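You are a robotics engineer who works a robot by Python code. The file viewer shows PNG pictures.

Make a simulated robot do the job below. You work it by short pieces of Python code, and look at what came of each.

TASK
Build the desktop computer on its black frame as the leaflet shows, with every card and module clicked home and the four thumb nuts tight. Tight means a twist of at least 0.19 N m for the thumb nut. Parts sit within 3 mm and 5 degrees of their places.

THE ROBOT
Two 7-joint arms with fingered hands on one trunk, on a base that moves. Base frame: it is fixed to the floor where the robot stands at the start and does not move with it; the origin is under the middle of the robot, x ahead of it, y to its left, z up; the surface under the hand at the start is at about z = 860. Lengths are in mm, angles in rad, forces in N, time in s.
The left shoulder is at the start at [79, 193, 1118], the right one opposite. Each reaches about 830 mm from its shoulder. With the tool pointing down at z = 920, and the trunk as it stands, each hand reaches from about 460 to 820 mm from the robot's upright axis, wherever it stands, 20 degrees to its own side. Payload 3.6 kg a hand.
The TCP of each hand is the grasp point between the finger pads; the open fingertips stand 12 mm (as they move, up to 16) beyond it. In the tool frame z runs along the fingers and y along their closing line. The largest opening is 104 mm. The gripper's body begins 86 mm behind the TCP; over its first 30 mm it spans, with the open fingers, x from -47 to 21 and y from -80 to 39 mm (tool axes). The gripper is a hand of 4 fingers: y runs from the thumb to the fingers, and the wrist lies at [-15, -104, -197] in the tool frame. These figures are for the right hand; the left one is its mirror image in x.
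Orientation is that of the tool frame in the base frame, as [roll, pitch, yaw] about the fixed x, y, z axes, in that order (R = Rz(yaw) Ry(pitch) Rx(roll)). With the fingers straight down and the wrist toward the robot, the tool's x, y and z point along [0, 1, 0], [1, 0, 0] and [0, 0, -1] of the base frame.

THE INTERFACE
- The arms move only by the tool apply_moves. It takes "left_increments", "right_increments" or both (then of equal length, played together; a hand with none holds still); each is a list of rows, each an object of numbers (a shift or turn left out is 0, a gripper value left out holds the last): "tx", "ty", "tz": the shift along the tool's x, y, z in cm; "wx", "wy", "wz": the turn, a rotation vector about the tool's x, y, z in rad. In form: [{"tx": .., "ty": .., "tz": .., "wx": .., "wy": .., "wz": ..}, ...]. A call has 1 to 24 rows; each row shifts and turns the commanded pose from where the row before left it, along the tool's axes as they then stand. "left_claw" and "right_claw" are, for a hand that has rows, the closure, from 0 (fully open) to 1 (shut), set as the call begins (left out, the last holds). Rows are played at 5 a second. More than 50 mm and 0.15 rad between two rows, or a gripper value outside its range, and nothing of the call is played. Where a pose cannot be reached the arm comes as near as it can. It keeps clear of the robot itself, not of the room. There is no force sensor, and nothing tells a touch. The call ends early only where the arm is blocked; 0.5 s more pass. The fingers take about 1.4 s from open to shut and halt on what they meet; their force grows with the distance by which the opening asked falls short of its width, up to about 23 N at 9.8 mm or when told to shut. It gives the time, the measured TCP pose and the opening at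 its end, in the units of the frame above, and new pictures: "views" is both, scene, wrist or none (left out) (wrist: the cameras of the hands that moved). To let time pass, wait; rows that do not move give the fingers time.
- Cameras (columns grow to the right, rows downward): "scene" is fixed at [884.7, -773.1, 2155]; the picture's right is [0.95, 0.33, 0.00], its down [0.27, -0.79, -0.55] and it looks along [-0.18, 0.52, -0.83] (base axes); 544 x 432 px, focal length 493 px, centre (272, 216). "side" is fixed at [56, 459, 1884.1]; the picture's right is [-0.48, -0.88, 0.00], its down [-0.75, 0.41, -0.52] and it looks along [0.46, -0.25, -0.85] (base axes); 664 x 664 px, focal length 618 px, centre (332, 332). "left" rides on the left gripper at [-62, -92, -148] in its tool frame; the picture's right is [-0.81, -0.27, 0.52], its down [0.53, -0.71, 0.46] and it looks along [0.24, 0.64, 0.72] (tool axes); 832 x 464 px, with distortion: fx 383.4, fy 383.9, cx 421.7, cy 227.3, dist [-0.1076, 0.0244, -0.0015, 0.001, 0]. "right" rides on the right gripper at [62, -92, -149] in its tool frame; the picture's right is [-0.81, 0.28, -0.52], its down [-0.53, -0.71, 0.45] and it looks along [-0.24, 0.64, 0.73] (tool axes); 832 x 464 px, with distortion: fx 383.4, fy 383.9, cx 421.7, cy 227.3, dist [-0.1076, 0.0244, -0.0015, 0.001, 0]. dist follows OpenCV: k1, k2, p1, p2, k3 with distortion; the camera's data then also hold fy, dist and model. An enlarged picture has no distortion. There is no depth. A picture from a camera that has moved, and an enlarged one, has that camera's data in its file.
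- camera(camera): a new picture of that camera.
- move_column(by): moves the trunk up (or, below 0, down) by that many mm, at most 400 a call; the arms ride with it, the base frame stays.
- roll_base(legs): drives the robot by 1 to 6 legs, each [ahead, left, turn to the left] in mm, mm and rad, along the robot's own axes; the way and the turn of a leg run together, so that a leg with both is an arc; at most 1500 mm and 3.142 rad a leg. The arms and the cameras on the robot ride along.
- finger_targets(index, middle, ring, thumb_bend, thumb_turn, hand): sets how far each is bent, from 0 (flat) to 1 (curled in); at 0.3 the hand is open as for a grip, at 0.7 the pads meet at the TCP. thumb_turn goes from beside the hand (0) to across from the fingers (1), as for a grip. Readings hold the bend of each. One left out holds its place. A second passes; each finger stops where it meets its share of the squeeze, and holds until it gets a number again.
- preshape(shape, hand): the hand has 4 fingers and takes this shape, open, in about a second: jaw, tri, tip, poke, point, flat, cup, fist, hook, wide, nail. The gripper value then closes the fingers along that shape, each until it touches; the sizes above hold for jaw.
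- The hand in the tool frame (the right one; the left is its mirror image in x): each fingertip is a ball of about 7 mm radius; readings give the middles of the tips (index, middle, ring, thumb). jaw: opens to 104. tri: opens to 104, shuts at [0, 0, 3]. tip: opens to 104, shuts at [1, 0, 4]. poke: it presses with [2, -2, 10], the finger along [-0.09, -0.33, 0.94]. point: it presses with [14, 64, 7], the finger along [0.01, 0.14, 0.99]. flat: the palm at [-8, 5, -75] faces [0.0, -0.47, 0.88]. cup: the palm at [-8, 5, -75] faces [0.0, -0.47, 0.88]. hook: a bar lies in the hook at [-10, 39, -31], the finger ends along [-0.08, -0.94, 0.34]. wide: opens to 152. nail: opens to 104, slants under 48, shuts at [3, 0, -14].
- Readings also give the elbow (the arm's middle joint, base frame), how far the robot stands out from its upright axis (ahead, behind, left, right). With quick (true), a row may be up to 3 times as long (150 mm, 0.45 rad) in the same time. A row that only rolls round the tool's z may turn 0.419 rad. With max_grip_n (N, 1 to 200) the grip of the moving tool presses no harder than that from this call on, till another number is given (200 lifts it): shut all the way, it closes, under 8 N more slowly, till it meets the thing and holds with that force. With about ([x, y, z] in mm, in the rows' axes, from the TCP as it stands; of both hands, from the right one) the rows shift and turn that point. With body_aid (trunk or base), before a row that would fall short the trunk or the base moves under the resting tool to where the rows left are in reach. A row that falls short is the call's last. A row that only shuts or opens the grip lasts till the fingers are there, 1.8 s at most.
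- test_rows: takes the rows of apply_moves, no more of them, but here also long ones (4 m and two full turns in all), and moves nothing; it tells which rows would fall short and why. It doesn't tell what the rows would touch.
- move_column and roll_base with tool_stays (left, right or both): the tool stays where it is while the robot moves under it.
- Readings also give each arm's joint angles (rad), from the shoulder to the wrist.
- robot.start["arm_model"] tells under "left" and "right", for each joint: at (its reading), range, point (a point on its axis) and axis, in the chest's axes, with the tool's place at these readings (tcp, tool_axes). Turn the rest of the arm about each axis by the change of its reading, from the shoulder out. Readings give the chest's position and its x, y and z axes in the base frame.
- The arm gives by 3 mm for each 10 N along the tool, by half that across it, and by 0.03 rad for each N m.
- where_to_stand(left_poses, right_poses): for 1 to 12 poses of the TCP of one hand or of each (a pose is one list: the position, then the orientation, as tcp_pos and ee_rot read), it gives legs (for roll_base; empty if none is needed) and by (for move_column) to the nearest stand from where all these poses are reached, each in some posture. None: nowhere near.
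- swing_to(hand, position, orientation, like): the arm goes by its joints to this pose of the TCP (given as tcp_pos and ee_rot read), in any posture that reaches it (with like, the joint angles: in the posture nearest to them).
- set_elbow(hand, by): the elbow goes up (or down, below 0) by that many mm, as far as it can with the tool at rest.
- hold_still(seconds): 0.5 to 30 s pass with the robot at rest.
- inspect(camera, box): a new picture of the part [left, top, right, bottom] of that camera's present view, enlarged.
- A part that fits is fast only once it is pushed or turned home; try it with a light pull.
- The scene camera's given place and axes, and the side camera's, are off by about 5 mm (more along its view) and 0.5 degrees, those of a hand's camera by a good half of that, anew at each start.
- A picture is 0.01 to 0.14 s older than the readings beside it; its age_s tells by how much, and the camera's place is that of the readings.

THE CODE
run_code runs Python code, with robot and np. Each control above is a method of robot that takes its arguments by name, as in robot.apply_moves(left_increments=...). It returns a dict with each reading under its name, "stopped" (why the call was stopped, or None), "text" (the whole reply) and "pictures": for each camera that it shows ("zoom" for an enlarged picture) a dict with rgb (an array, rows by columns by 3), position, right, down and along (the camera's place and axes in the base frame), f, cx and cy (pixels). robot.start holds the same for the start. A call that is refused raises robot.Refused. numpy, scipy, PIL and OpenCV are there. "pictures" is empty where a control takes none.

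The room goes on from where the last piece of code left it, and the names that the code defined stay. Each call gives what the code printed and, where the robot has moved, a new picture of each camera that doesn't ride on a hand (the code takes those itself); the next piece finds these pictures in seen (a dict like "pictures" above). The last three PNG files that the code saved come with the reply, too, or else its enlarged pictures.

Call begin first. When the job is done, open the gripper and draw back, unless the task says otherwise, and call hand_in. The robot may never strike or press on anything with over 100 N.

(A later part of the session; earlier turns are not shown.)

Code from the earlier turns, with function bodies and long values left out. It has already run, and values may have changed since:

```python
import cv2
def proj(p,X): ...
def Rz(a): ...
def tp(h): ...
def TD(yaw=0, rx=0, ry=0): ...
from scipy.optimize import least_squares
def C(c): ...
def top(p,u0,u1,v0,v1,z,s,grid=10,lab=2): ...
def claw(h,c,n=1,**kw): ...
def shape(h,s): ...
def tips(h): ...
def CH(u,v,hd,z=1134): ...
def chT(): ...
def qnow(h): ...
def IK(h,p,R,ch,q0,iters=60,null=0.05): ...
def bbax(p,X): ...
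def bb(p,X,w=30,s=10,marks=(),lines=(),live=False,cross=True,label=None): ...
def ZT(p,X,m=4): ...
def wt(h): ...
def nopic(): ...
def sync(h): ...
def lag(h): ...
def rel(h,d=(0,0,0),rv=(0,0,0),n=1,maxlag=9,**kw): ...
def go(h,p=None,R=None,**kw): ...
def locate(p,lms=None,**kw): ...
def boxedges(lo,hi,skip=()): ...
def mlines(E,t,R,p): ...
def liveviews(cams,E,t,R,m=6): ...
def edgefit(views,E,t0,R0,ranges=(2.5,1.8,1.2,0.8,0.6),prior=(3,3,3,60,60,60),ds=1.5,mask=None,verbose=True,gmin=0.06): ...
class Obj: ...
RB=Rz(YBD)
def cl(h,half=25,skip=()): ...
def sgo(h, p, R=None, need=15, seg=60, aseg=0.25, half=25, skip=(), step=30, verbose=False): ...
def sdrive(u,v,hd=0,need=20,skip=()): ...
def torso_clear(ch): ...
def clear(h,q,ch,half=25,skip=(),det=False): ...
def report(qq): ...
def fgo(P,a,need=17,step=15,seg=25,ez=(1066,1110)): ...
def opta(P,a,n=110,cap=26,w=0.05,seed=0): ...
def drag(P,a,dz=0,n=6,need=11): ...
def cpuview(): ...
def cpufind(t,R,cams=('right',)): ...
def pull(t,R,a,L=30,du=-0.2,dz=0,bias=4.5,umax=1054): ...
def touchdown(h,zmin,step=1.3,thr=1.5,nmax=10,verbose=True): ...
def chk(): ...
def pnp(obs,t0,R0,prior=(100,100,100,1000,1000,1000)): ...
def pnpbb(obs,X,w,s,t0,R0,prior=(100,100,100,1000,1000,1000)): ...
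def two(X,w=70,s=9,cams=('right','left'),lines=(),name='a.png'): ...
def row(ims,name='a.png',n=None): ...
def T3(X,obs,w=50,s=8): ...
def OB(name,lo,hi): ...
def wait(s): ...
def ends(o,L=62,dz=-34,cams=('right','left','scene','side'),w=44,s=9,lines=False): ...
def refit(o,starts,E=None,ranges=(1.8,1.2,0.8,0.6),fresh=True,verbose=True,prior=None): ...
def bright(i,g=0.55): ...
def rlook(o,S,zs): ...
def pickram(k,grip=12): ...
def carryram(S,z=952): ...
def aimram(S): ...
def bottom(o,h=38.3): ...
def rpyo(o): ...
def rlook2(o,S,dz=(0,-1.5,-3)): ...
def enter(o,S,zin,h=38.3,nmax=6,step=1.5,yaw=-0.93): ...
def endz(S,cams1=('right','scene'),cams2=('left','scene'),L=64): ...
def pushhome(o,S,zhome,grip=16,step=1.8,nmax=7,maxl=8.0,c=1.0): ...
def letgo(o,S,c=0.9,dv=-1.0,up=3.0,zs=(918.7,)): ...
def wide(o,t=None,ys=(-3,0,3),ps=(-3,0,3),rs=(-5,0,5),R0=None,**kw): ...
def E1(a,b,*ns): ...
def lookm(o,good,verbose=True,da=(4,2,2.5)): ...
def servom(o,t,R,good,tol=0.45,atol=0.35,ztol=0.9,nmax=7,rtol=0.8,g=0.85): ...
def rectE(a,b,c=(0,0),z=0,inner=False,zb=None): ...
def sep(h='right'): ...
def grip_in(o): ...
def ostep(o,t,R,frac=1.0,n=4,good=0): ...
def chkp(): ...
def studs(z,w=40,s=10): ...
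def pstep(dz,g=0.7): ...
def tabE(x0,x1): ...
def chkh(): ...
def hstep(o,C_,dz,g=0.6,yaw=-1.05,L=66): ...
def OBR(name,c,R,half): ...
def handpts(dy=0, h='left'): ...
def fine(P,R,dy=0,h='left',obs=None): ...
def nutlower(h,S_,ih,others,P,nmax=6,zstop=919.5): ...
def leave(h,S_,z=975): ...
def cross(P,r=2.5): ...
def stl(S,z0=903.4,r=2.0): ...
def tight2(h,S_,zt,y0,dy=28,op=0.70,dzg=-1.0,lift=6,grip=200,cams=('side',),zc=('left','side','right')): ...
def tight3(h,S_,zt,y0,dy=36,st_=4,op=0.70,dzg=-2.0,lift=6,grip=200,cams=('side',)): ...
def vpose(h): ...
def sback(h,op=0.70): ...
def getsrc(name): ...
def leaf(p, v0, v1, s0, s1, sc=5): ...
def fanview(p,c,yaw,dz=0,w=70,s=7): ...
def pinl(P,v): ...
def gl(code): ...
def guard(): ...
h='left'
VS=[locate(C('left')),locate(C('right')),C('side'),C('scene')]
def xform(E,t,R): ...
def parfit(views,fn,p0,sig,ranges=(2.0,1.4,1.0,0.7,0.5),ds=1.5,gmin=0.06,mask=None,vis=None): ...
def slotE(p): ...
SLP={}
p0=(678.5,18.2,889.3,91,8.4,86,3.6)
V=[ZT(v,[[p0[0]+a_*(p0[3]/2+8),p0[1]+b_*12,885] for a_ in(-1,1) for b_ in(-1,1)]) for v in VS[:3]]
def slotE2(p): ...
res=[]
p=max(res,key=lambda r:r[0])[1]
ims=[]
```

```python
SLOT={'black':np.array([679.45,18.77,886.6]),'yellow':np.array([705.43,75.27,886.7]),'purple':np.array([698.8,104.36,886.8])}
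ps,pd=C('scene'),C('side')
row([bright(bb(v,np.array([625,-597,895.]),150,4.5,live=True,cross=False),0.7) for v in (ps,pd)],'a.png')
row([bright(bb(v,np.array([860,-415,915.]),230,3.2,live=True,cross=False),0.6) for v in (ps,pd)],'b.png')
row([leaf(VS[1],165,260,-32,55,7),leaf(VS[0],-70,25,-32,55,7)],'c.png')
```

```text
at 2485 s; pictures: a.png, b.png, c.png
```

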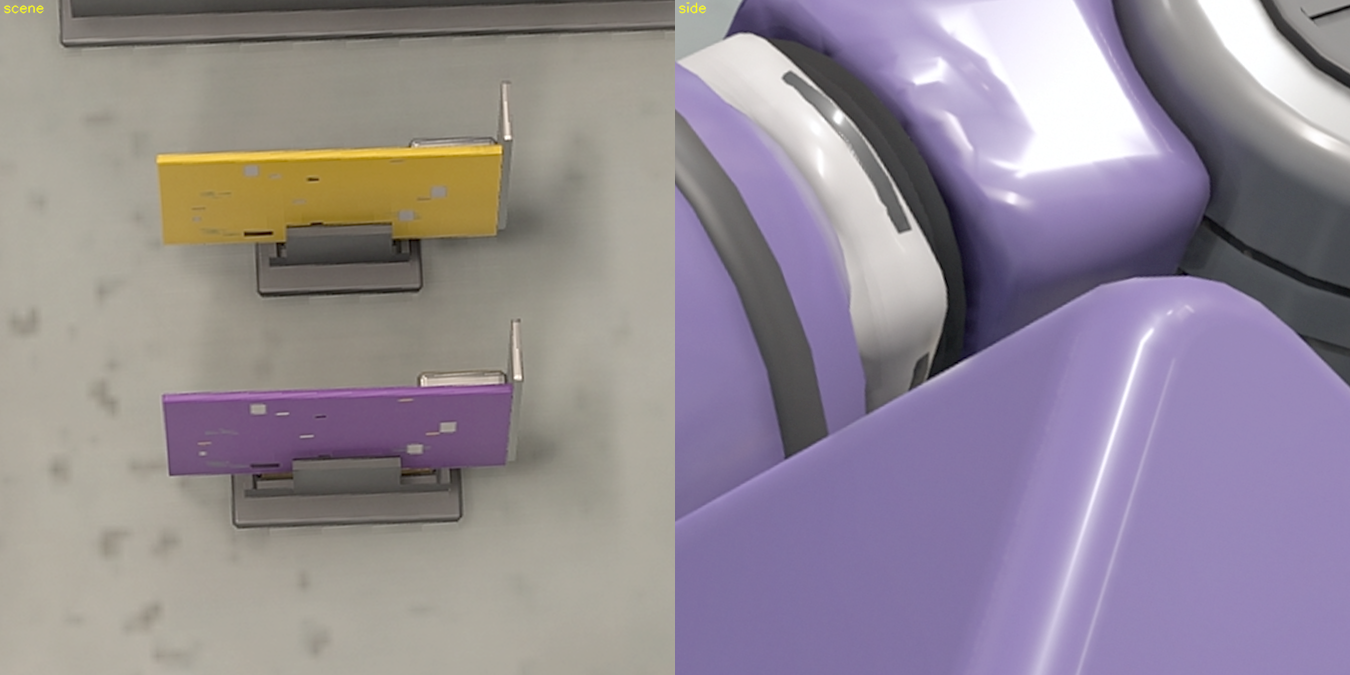

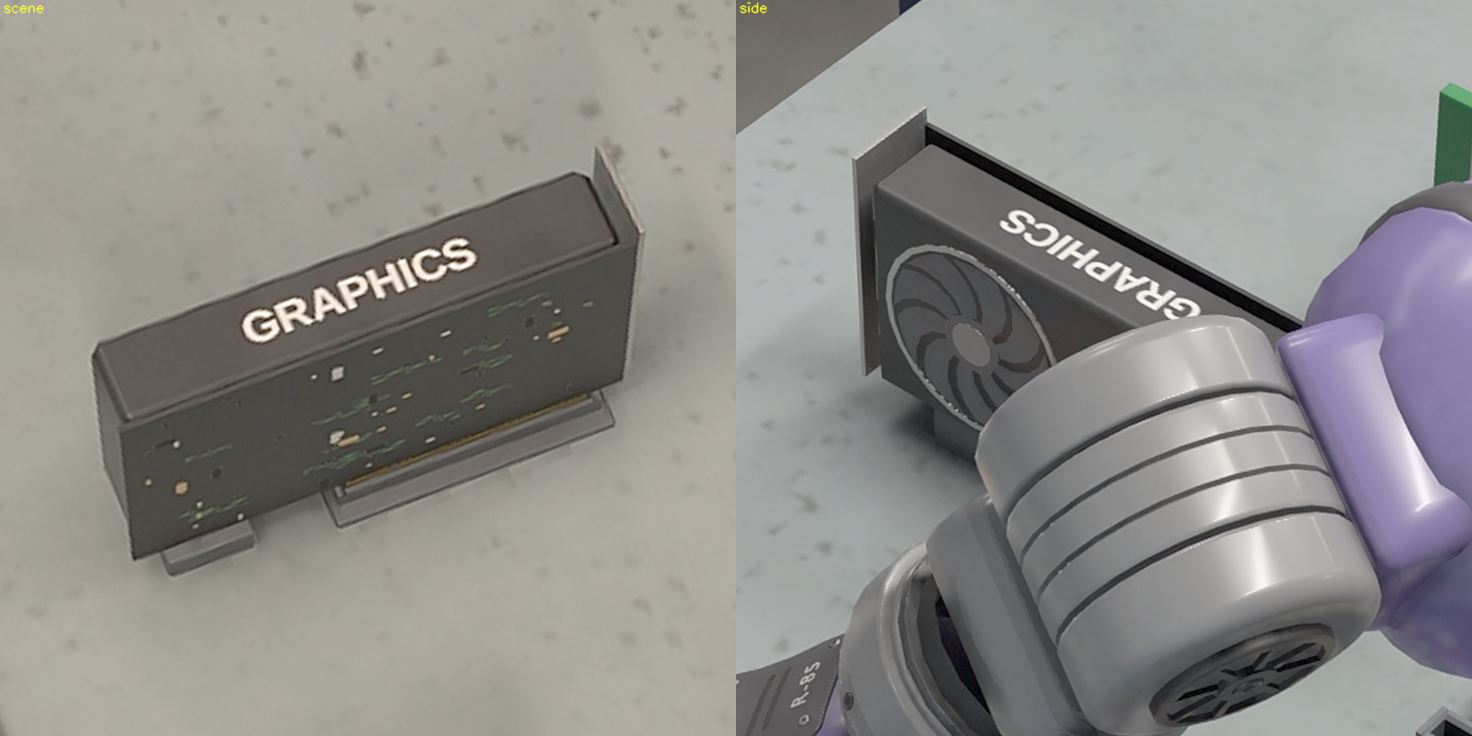

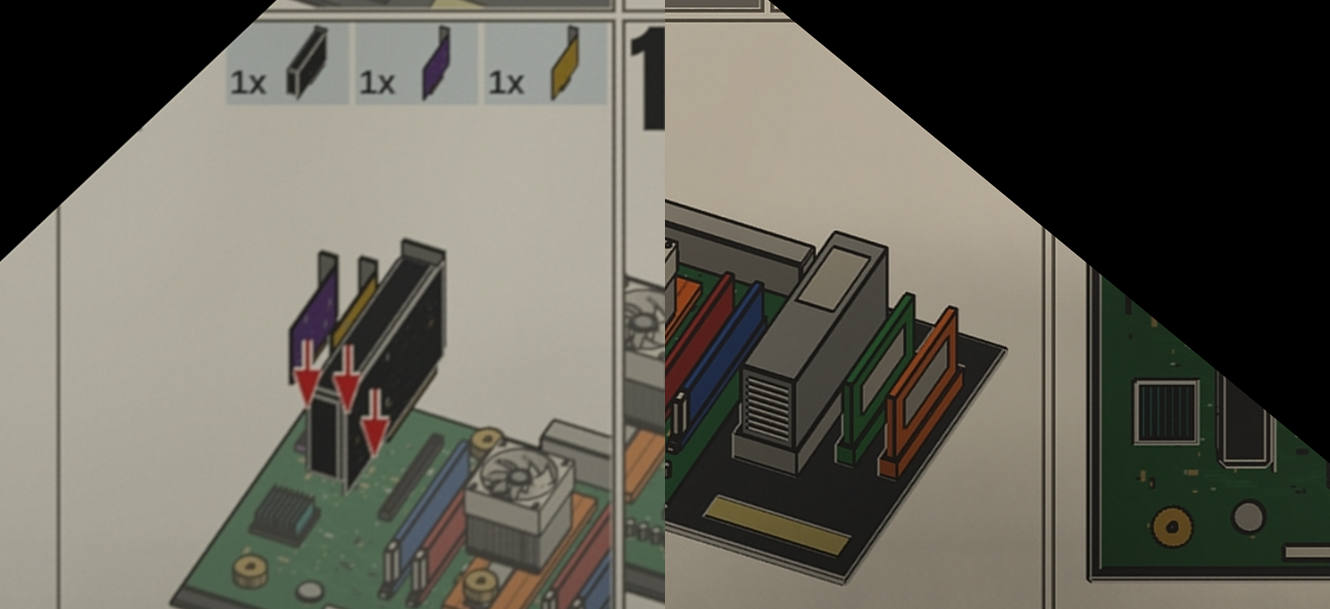

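```python
tg=[(627,-570,915),(627,-625,915),(705,75,935),(699,104,935),(690,90,1020),(870,-412,965),(660,33,985)]
for (u,v,hd) in ((180,-150,-10),(200,-200,-10),(160,-200,-10),(200,-150,-20),(220,-250,0),(160,-100,-20),(240,-200,-10),(200,-200,0)):
    ch=CH(u,v,hd,1100); out=[]
    for P in tg:
        q,e_,m,_=IK('right',np.array(P,float),TD(89),ch,qnow('right'),70)
        out.append((round(e_),round(float(m),2),round(clear('right',q,ch,25,('cards','gpu','board','table')))))
    print((u,v,hd),out)
nopic()
```

```text
(180, -150, -10) [(0, 0.34, 34), (0, 0.24, 73), (42, 0.01, 41), (128, 0.01, 52), (96, 0.01, 94), (353, 0.13, 135), (0, 0.21, 58)]
(200, -200, -10) [(0, 0.44, 34), (0, 0.35, 73), (158, 0.01, 36), (231, 0.01, 18), (202, 0.01, 89), (150, 0.29, 115), (0, 0.08, 58)]
(160, -200, -10) [(0, 0.41, 34), (0, 0.32, 73), (276, 0.01, 14), (331, 0.01, 7), (461, 0.0, 221), (130, 0.28, 107), (17, 0.01, 52)]
(200, -150, -20) [(0, 0.34, 34), (0, 0.24, 73), (208, 0.01, 33), (265, 0.01, 23), (237, 0.01, 95), (510, 0.0, 126), (6, 0.01, 56)]
(220, -250, 0) [(0, 0.59, 34), (0, 0.49, 73), (50, 0.01, 45), (153, 0.01, 33), (119, 0.01, 99), (0, 0.39, 98), (0, 0.18, 58)]
(160, -100, -20) [(0, 0.18, 34), (94, 0.0, 51), (198, 0.01, 35), (249, 0.01, 38), (225, 0.01, 88), (319, 0.19, 112), (0, 0.06, 58)]
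(240, -200, -10) [(0, 0.48, 34), (0, 0.38, 73), (70, 0.01, 45), (151, 0.01, 39), (117, 0.01, 99), (3, 0.17, 116), (0, 0.13, 58)]
(200, -200, 0) [(0, 0.48, 34), (0, 0.37, 73), (0, 0.13, 54), (0, 0.01, 80), (0, 0.05, 125), (11, 0.09, 116), (0, 0.33, 58)]
at 2485 s; pictures: none, as the robot has not moved
```

```python
for (u,v,hd) in ((200,-150,0),(230,-170,0),(230,-170,8),(250,-200,8),(220,-200,12),(250,-230,12),(260,-180,0),(200,-170,8)):
    ch=CH(u,v,hd,1100); out=[]
    for P in tg:
        q,e_,m,_=IK('right',np.array(P,float),TD(89),ch,qnow('right'),70)
        out.append((round(e_),round(float(m),2),round(clear('right',q,ch,25,('cards','gpu','board','table')))))
    print((u,v,hd),out)
print(getsrc('torso_clear'))
nopic()
```

```text
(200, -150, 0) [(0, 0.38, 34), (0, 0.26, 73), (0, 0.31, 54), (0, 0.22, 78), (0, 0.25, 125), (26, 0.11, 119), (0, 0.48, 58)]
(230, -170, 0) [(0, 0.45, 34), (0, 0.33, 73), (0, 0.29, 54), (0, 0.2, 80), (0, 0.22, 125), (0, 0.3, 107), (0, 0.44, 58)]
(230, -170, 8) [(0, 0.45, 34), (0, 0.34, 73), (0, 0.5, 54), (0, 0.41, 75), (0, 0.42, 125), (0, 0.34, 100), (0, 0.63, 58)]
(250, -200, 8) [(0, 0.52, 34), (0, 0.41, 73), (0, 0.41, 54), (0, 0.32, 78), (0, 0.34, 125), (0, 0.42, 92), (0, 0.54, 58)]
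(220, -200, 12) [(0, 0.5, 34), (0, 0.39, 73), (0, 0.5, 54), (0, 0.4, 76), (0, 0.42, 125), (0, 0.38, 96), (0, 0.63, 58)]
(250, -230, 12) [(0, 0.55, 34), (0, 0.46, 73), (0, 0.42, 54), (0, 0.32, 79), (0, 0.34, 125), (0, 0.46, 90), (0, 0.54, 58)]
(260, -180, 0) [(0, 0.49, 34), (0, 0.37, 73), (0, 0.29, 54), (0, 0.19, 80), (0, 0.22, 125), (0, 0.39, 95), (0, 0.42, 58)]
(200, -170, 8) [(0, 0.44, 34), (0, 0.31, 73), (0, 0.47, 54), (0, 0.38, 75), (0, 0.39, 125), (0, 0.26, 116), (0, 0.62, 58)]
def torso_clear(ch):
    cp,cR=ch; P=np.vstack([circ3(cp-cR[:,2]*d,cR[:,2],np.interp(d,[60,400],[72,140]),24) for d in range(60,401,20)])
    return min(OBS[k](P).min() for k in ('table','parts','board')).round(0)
at 2485 s; pictures: none, as the robot has not moved
```

```python
sgo('left',np.array([540,190,1030.]),TD(-15))
sgo('right',np.array([560,-260,1050.]),TD(20))
sdrive(225,-175,8)
print(tp('left')[0],tp('right')[0],cl('left'),cl('right'),torso_clear(chT()))
h='right'
sgo(h,np.array([627,-470,1030.]),TD(70))
sgo(h,np.array([627,-640,985.]),TD(70))
print(sgo('left',np.array([640,-330,1030.]),TD(-30)))
VC=[locate(C('right')),locate(C('left')),C('side'),C('scene')]; print([v.get('nLM') for v in VC])
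row([VC[0]['rgb'],VC[1]['rgb']],'a.png')
```

```text
base (array([ 226.031, -172.91 ]), np.float64(8.699833253096365)) None
[ 556.009  141.404 1030.5  ] [ 683.629 -290.049 1046.4  ] (118, 'board', 27) (123, 'parts', 1) 188.0
(118, 'board', 27)
[0, 28, None, None]
at 2507 s; pictures: scene, side, a.png
```

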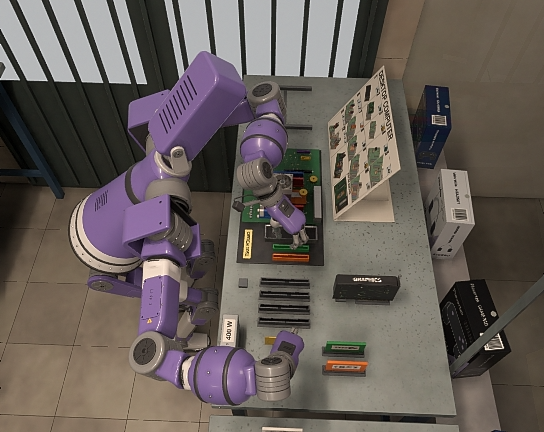

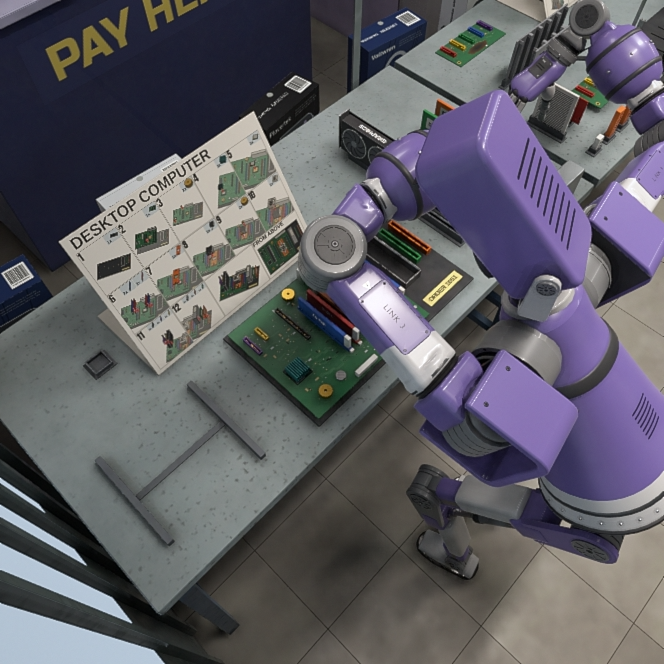

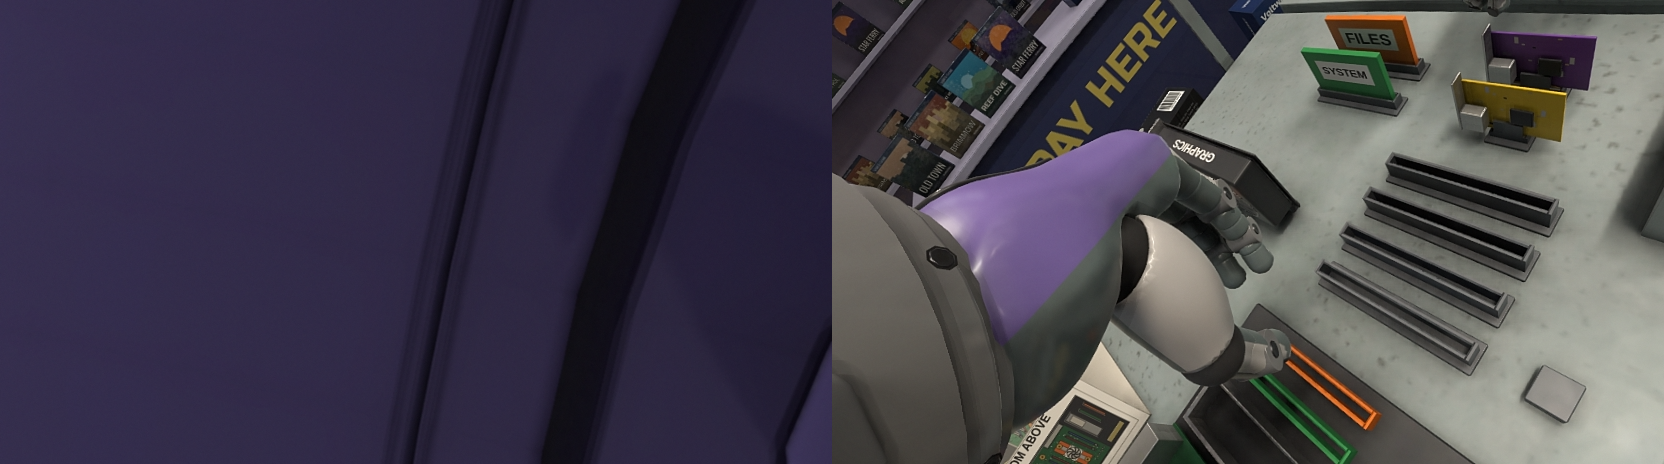

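```python
print(qnow('right').round(2),C('scene')['position'])
sgo(h,np.array([760,-480,1060.]),TD(20))
VC=[locate(C('left')),C('scene'),locate(C('right'))]; print([v.get('nLM') for v in VC])
Xy=np.array([627,-568,890.])
row([bright(bb(v,Xy,110,5.2,live=True,cross=False),0.7) for v in VC],'a.png')
Xp=np.array([627,-625,890.])
row([bright(bb(v,Xp,110,5.2,live=True,cross=False),0.7) for v in VC],'b.png')
```

```text
[ 2.53  1.78 -1.54  1.49  2.1  -1.78 -1.18] [  606.226 -1006.588  2156.345]
[28, None, 17]
at 2511 s; pictures: scene, side, a.png, b.png
```

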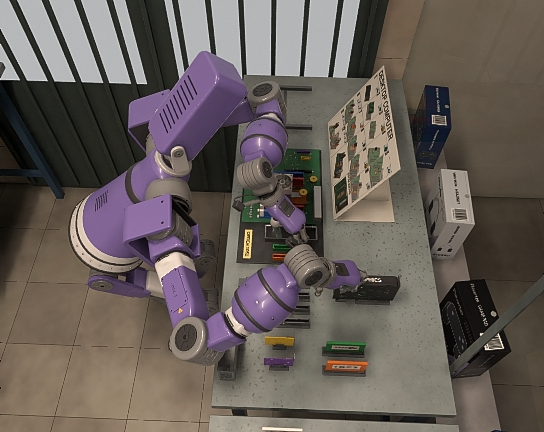

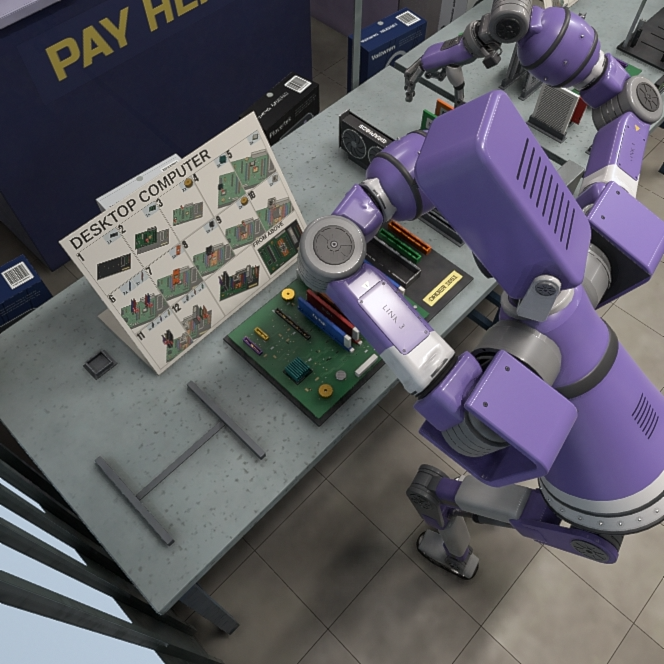

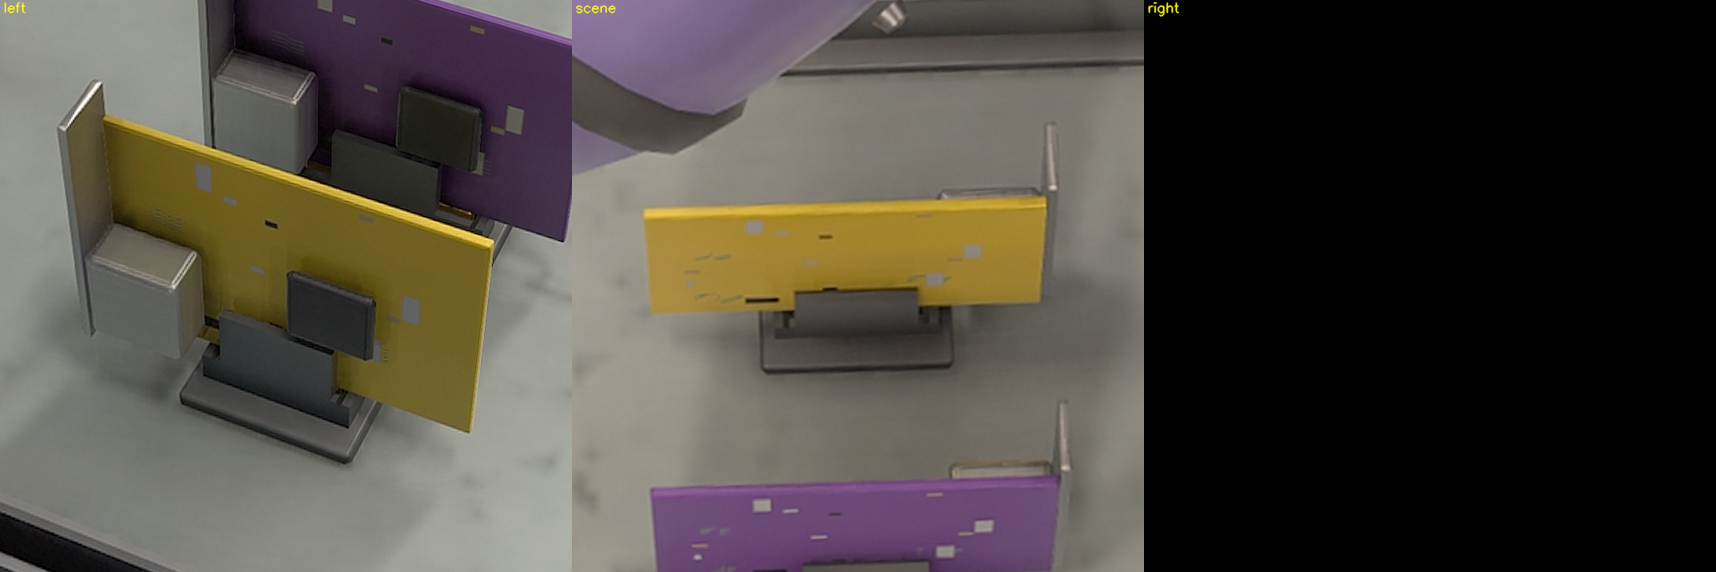

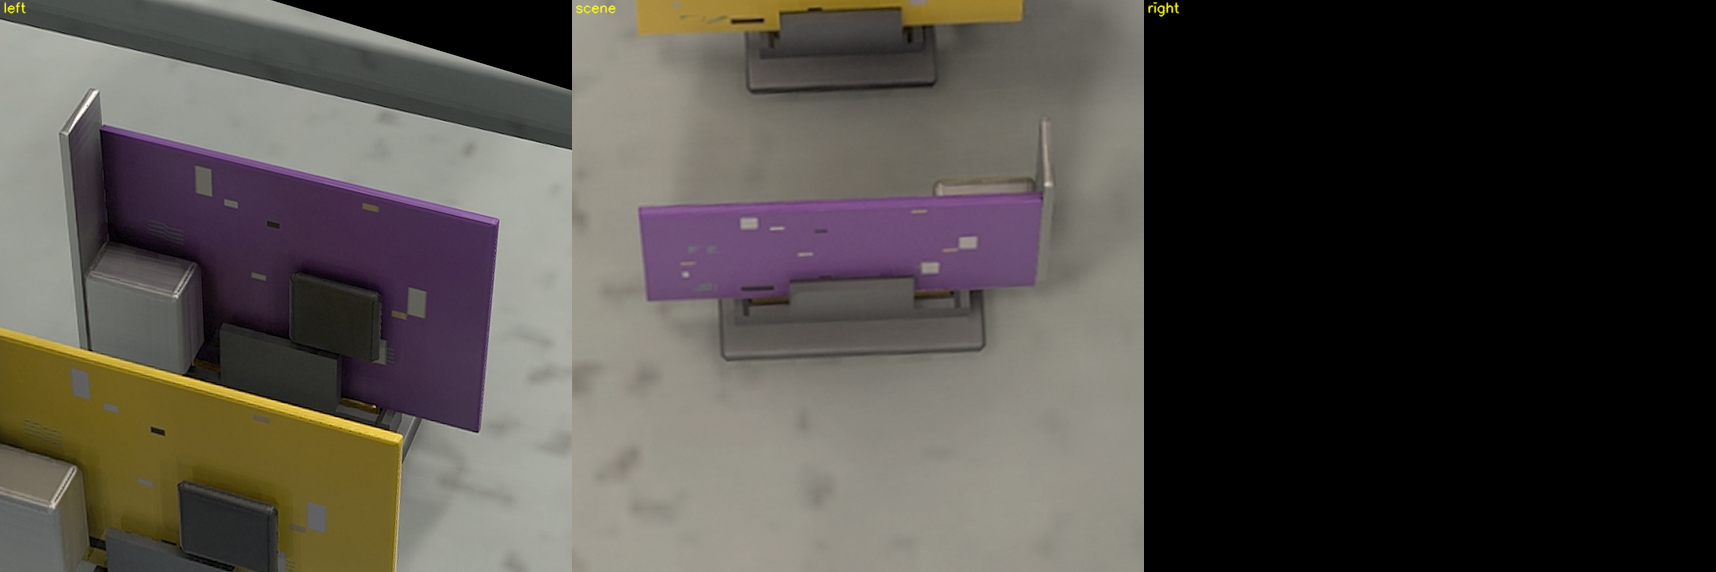

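```python
pl,ps=VC[0],VC[1]
for nm,a_,b_ in (('near top',(491,243),(73,212)),('far top',(105,120),(472,200)),('near bot',(471,430),(79,310)),('br v+',(62,127),(478,123)),('br v-',(97,81),(481,188)),('port top near v+',(180,280),(368,192))):
    P_,e_=T3(Xy,[(pl,a_),(ps,b_)],110,5.2); print('Y',nm,P_.round(1),e_)
for nm,a_,b_ in (('near top',(498,220),(68,210)),('far top',(103,128),(471,196)),('near bot',(480,430),(75,298)),('br v+',(63,133),(473,119)),('br v-',(94,90),(476,185))):
    P_,e_=T3(Xp,[(pl,a_),(ps,b_)],110,5.2); print('P',nm,P_.round(1),e_)
nopic()
```

```text
Y near top [ 586.8 -563.5  924.6] [0.36, 0.36]
Y far top [ 661.9 -564.4  923.9] [0.29, 0.29]
Y near bot [ 586.5 -564.3  870.3] [0.22, 0.22]
Y br v+ [ 663.5 -552.2  932.4] [0.3, 0.3]
Y br v- [ 663.3 -565.2  932.4] [0.32, 0.32]
Y port top near v+ [ 642.8 -553.4  899.9] [0.65, 0.65]
P near top [ 585.9 -618.4  924.7] [0.46, 0.46]
P far top [ 661.5 -619.7  923.9] [0.67, 0.67]
P near bot [ 585.8 -619.2  870. ] [0.3, 0.3]
P br v+ [ 662.8 -607.1  932.1] [0.23, 0.23]
P br v- [ 662.5 -620.1  932.2] [0.32, 0.32]
at 2511 s; pictures: none, as the robot has not moved
```

```python
def cardE(g,tab=None,parts=True):
    L,H,bt,bz,by0,by1,bzb,px0,px1,pz0,pz1,py,cx0,cx1,cz0,cz1,cy=g; t=0.8
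    E=boxedges((-L/2,-t,-H),(L/2,t,0),skip=('x+',))
    if tab is not None:
        E=[e for e in E if not (abs(e[0][2]+H)<1e-6 and abs(e[1][2]+H)<1e-6 and abs(e[0][0]-e[1][0])>1)]
        x0,x1,zb=tab
        for s in (-1,1): E+=[E1((-L/2,s*t,-H),(x0,s*t,-H),(0,s,0),(0,0,-1)),E1((x1,s*t,-H),(L/2,s*t,-H),(0,s,0) if s<0 else (0,0,-1),(0,0,-1))]
        E+=boxedges((x0,-t,zb),(x1,t,-H),skip=('z+',))
    E+=boxedges((L/2,by0,bzb),(L/2+bt,by1,bz))
    if parts:
        f=lambda EE:[(a,b_,ns) for a,b_,ns in EE]
        E+=[e for e in boxedges((px0,t,pz0),(px1,py,pz1),skip=('y-','x+'))]
        E+=[e for e in boxedges((cx0,t,cz0),(cx1,cy,cz1),skip=('y-',))]
    return E
G0=np.array([75.5,54,1.3,8,-0.8,12.2,-52,18.5,36.5,-45,-24.5,11.5,-17,0,-40,-23,3.3])
def cardvis(X,cp,p):
    # hide points whose line of sight passes the PCB sheet
    t=p[:3]; R=Rz(p[3]); x=(X-t)@R; c=(cp-t)@R; ok=np.ones(len(X),bool)
    behind=(x[:,1]*np.sign(c[1])<-0.85); s=x[:,1]/(x[:,1]-c[1]); hit=x+(c-x)*s[:,None]
    return ~(behind&(np.abs(hit[:,0])<38)&(hit[:,2]<0)&(hit[:,2]>-54))
fn=lambda p: xform(cardE(p[4:]),p[:3],Rz(p[3]))
V=[ZT(v,[Xy+[a_*48,b_*14,c_] for a_ in(-1,1) for b_ in(-1,1) for c_ in (-30,48)]) for v in (pl,ps)]
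p0=np.r_[624.4,-563.9,924.2,-0.7,G0]; sig=np.r_[1,1,1,1,1,1,0.4,1,0.5,1,3,2,2,3,2,2,3,3,3,3,1]
p,inl,n=parfit(V,fn,p0,sig,ranges=(3,2,1.4,1,0.7,0.5),vis=cardvis); print(p.round(2),inl,n); PY=p.copy()
row([bright(bb(v,Xy+[0,0,8],100,7,lines=mlines(fn(p),np.zeros(3),np.eye(3),v),cross=False),0.7) for v in V],'a.png')
```

```text
[ 624.59 -564.22  924.37   -0.87   75.91   53.49    0.24    7.24   -0.74   11.85  -51.17   18.06   36.5   -48.33  -27.86   11.    -18.78   -0.96  -41.08
  -22.51    3.27] 567 616
at 2511 s; pictures: a.png
```

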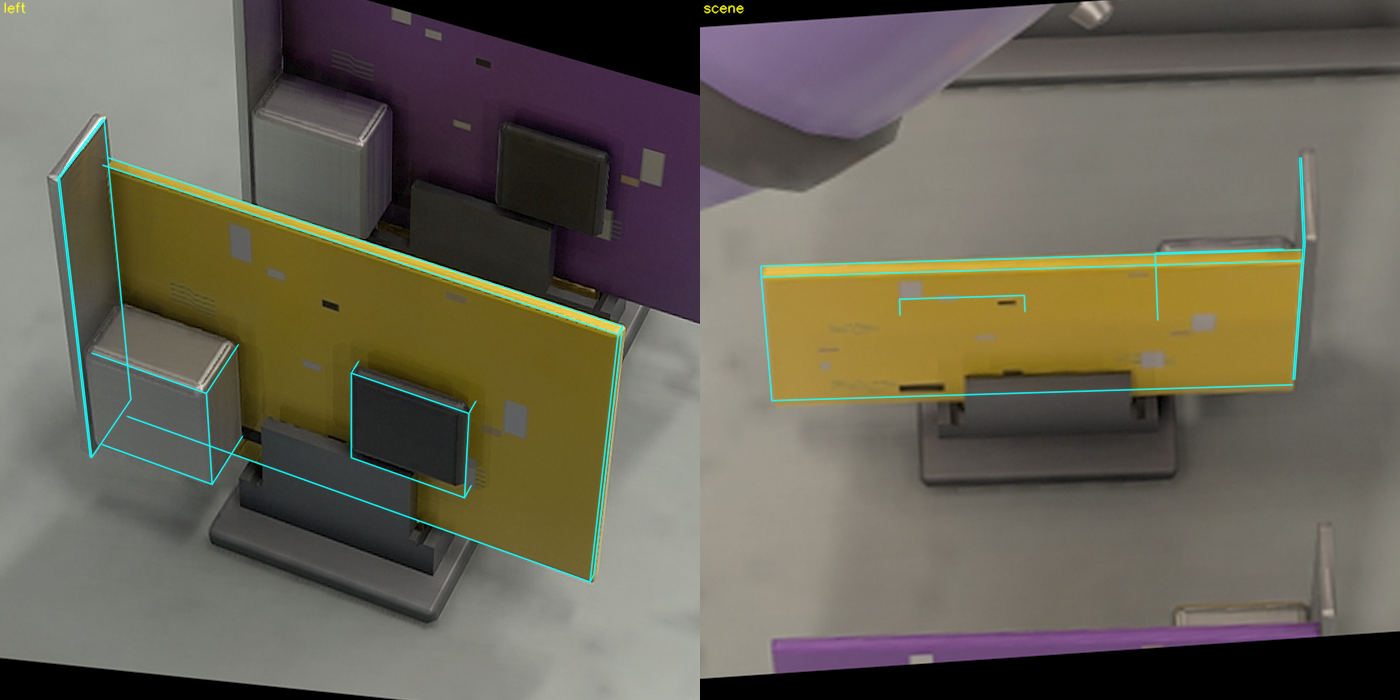

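```python
claw(h,0.76,max_grip_n=11)
sgo(h,np.array([627,-564.2,1020.]),TD(89.2))
sgo(h,np.array([627,-564.2,945.]),TD(89.2),skip=('cards',))
go(h,np.array([627,-564.2,914.]),TD(89.2),step=8)
print(tp(h)[0],wt(h).round(1),qnow(h).round(2))
def tipl(h,v):
    out=[]
    for P_ in wt(h)[[0,1,3]]:
        ex,ey=bbax(v,P_); out.append([P_+7*(np.cos(a)*ex+np.sin(a)*ey) for a in np.linspace(0,2*np.pi,25)])
    return out
V=[locate(C('left')),C('scene'),C('right')]
row([bright(bb(v,np.array([627,-564,912.]),110,5,live=True,cross=False,lines=tipl(h,v)),0.7) for v in V],'a.png')
```

```text
[ 627.155 -565.794  912.1  ] [[ 618.9 -545.8  908.2]
 [ 634.9 -545.9  907.6]
 [ 651.5 -573.2  966.2]
 [ 627.4 -586.5  909.4]] [ 2.19  1.76 -1.51  1.71  2.21 -1.58 -1.42]
at 2521 s; pictures: scene, side, a.png
```

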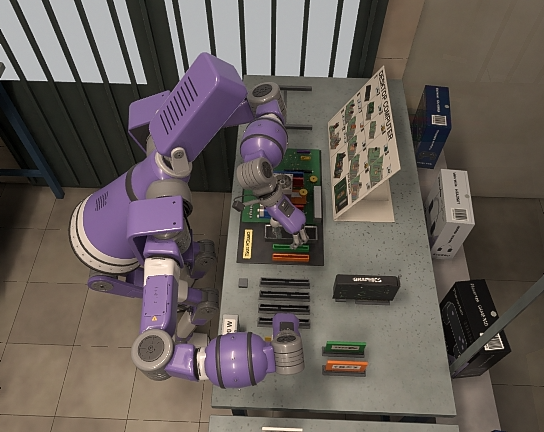

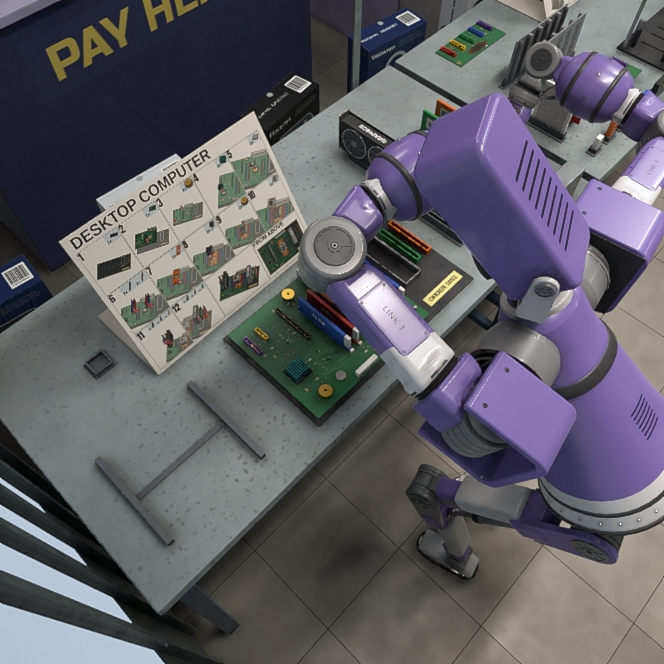

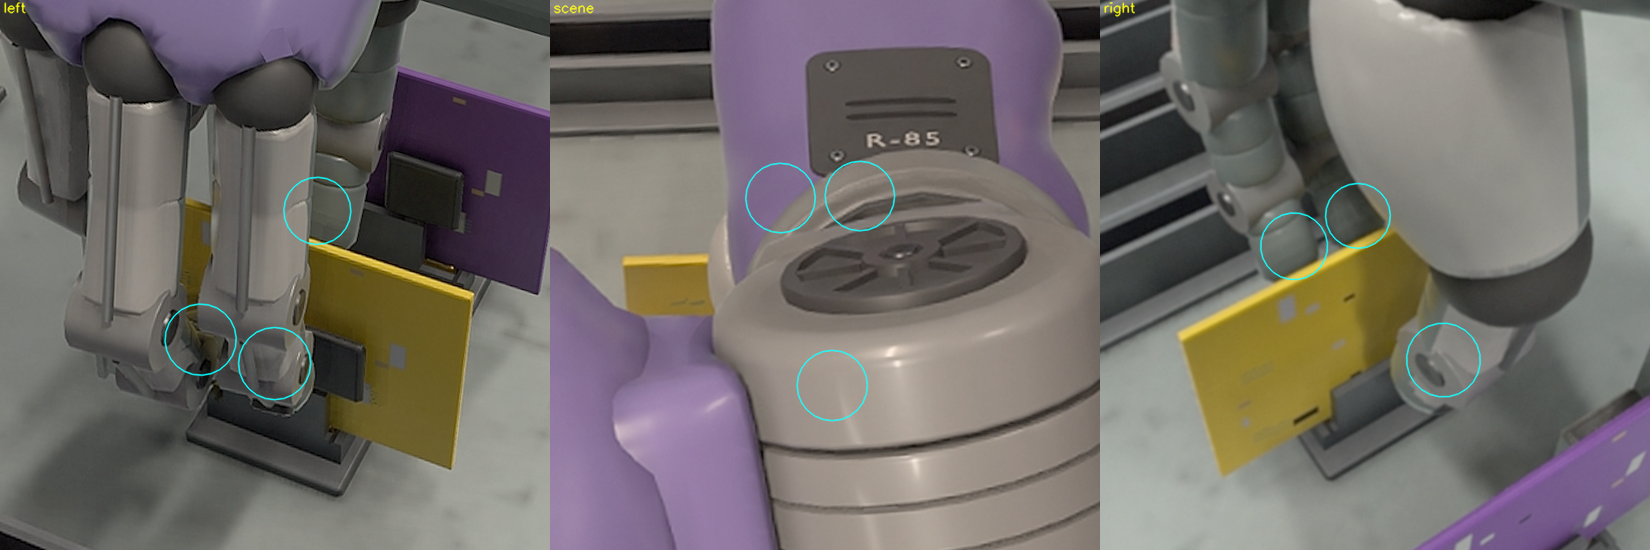

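```python
GC=np.array([75.6,54,1.3,8,-0.8,12.2,-52,18.3,36.5,-47,-26,11.3,-18.5,-1,-40.5,-22.8,3.3])
EC=cardE(GC,parts=False)
tY=np.array([624.5,-564.2,924.3]); RY=Rz(-0.85)
V=liveviews(('right',),EC,tY,RY,m=10); r=edgefit(V,EC,tY,RY,prior=(3,3,0.2,1,1,10))
p_,R_=tp(h); d=np.array([r[0][0]+2.4,r[0][1]+0.3,914])-p_; print(d)
sync(h); rel(h,d,n=2); print(tp(h)[0])
claw(h,1,n=3,max_grip_n=11)
for i in range(3): wait(1.2); print(tips(h)[[0,1,3]].round(1).tolist(),lag(h).round(1))
oc=Obj(h,EC,tY,RY,('right','left'),prior=(2,2,2,60,30,30),minl=30); oc.look(held=False); oc.grab(); oc.show(dz=-20,w=110,sc=5,n=2)
```

```text
fit [ 623.63 -564.93  924.31] rpy [-0.   -0.   -0.84] [159] inl 142
[-1.127  1.164  1.9  ]
[ 623.361 -565.822  915.   ]
[[8.9, 3.2, 4.6], [-8.2, 4.3, 3.8], [1.0, -7.4, 3.2]] [-2.5 -1.   0.8]
[[8.9, 3.2, 4.6], [-9.6, 5.1, 4.5], [1.0, -7.4, 3.2]] [-2.5 -1.   0.8]
[[8.9, 3.2, 4.6], [-9.6, 5.1, 4.5], [1.0, -7.4, 3.2]] [-2.5 -1.   0.8]
obj [ 624.25 -565.06  924.58] rpy [ 0.    0.19 -0.78] inl 284 slip [-0.2 -0.9  0.3] lag [-2.5 -1.   0.8]
at 2527 s; pictures: scene, side, a.png
```

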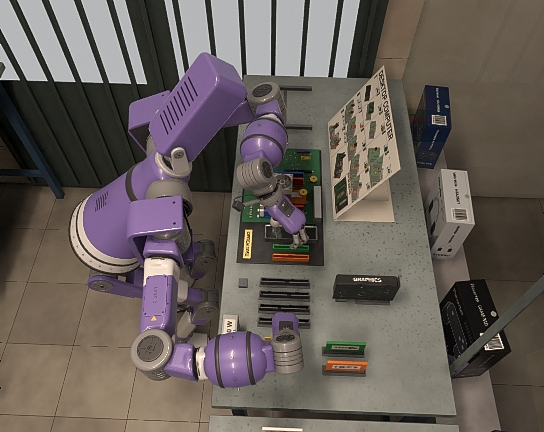

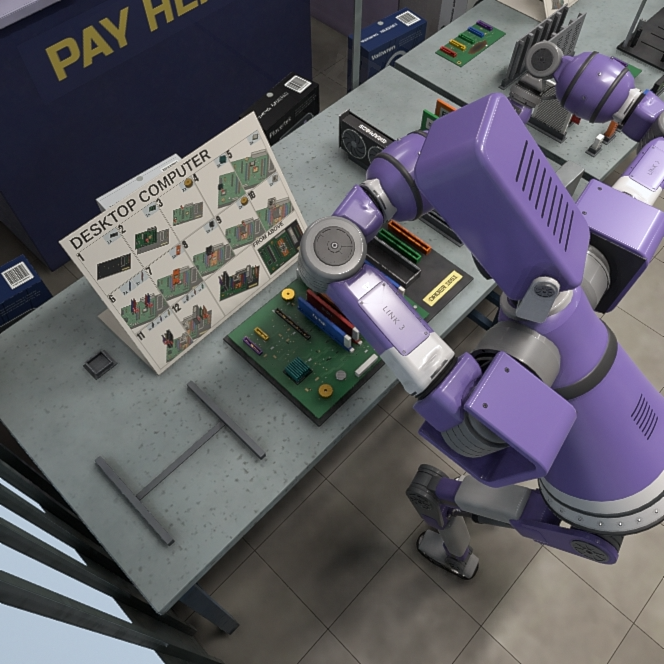

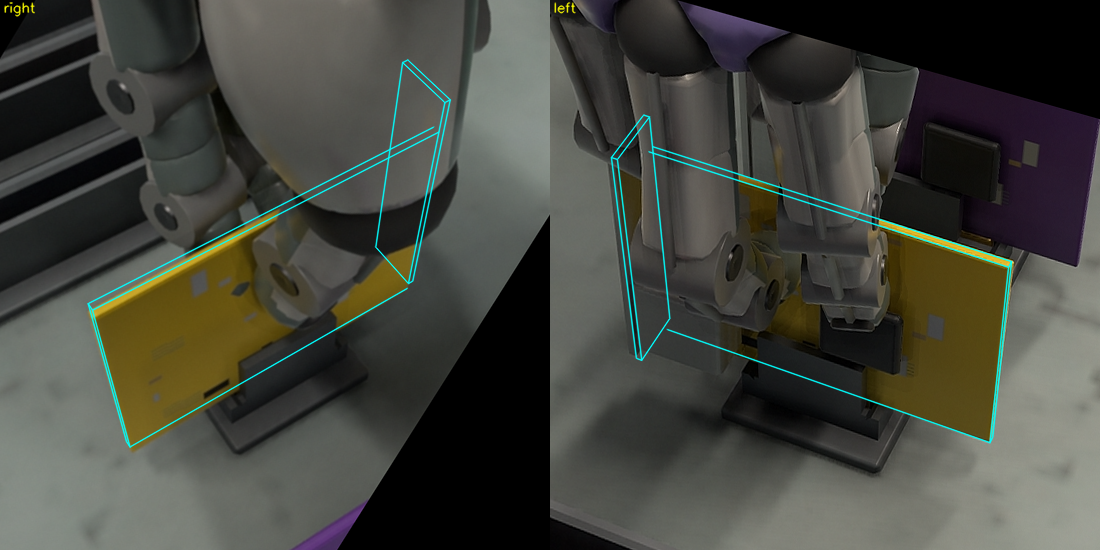

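```python
sync(h)
for dz in (3,4,6,8,10):
    rel(h,(0,0,dz),n=2); oc.look(); print('   ',tips(h)[[0,1,3]].round(1).tolist())
oc.show(dz=-25,w=110,sc=5,n=2)
```

```text
obj [ 625.09 -565.04  927.09] rpy [ 0.02  0.66 -0.13] inl 356 slip [-0.2 -0.6 -0.6] lag [1.4 0.9 0.1]
    [[8.9, 3.2, 4.6], [-9.6, 5.1, 4.5], [1.0, -7.4, 3.2]]
obj [ 625.45 -566.8   929.98] rpy [ 1.73  0.97 -0.76] inl 311 slip [ 1.2 -0.6  0.4] lag [ 2.1  0.4 -1.5]
    [[7.9, 4.1, 3.9], [-9.6, 5.1, 4.5], [-1.8, -8.4, 2.3]]
obj [ 626.9  -566.48  936.1 ] rpy [ 1.38  0.53 -0.34] inl 376 slip [-0.7 -0.1  0.1] lag [ 2.7 -0.7 -0.9]
    [[7.9, 4.1, 3.9], [-9.6, 5.1, 4.5], [-1.8, -8.4, 2.3]]
obj [ 625.62 -565.97  944.77] rpy [0.66 0.64 2.15] inl 351 slip [ 0.8  0.2 -0.5] lag [ 1.8  0.9 -0.7]
    [[7.9, 4.1, 3.9], [-9.6, 5.1, 4.5], [-1.8, -8.4, 2.3]]
obj [ 626.69 -565.29  955.79] rpy [2.32 3.59 5.98] inl 158 slip [-0.5  1.3  0.9] lag [ 3.3  0.3 -0.6]
    [[9.8, 0.9, 3.9], [-8.7, 5.5, 3.5], [-1.8, -8.4, 2.3]]
at 2531 s; pictures: scene, side, a.png
```

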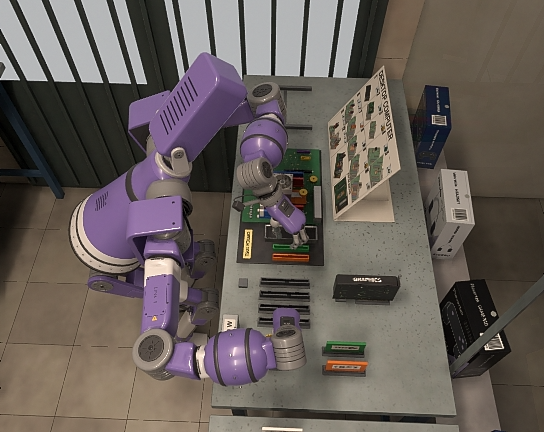

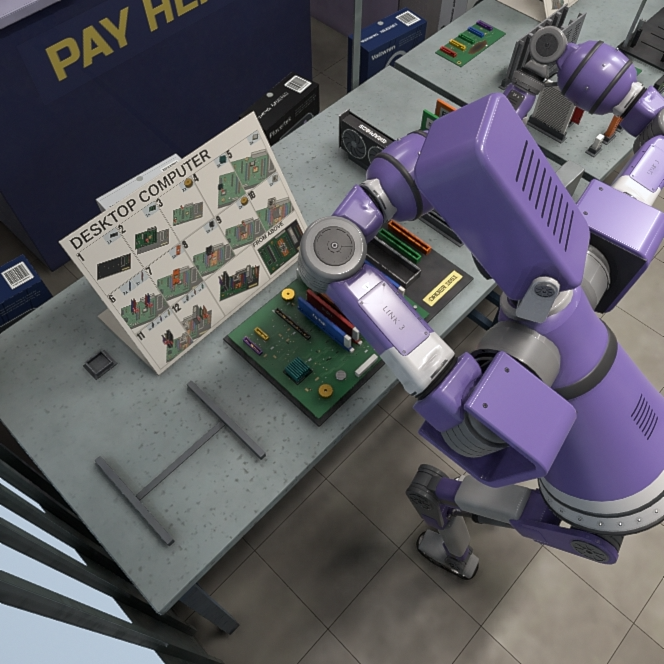

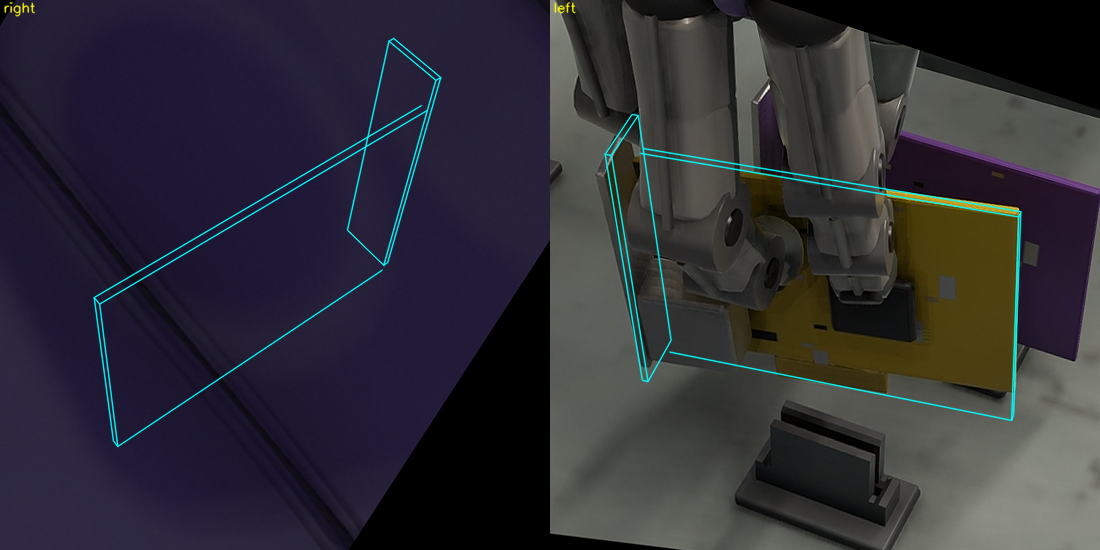

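```python
ims=[]
for i in range(3):
    wait(1.5); print(tips(h)[[0,1,3]].round(1).tolist()); ims.append(bright(bb(locate(C('left')),np.array([626,-565,928.]),110,5,live=True,cross=False),0.6))
row(ims,'a.png')
```

```text
[[9.8, 0.9, 3.9], [-8.7, 5.5, 3.5], [-0.7, -8.3, 3.1]]
[[9.8, 0.9, 3.9], [-8.7, 5.5, 3.5], [-0.7, -8.3, 3.1]]
[[8.2, 2.1, 4.3], [-7.6, 4.6, 4.3], [-0.7, -8.3, 3.1]]
at 2536 s; pictures: scene, side, a.png
```

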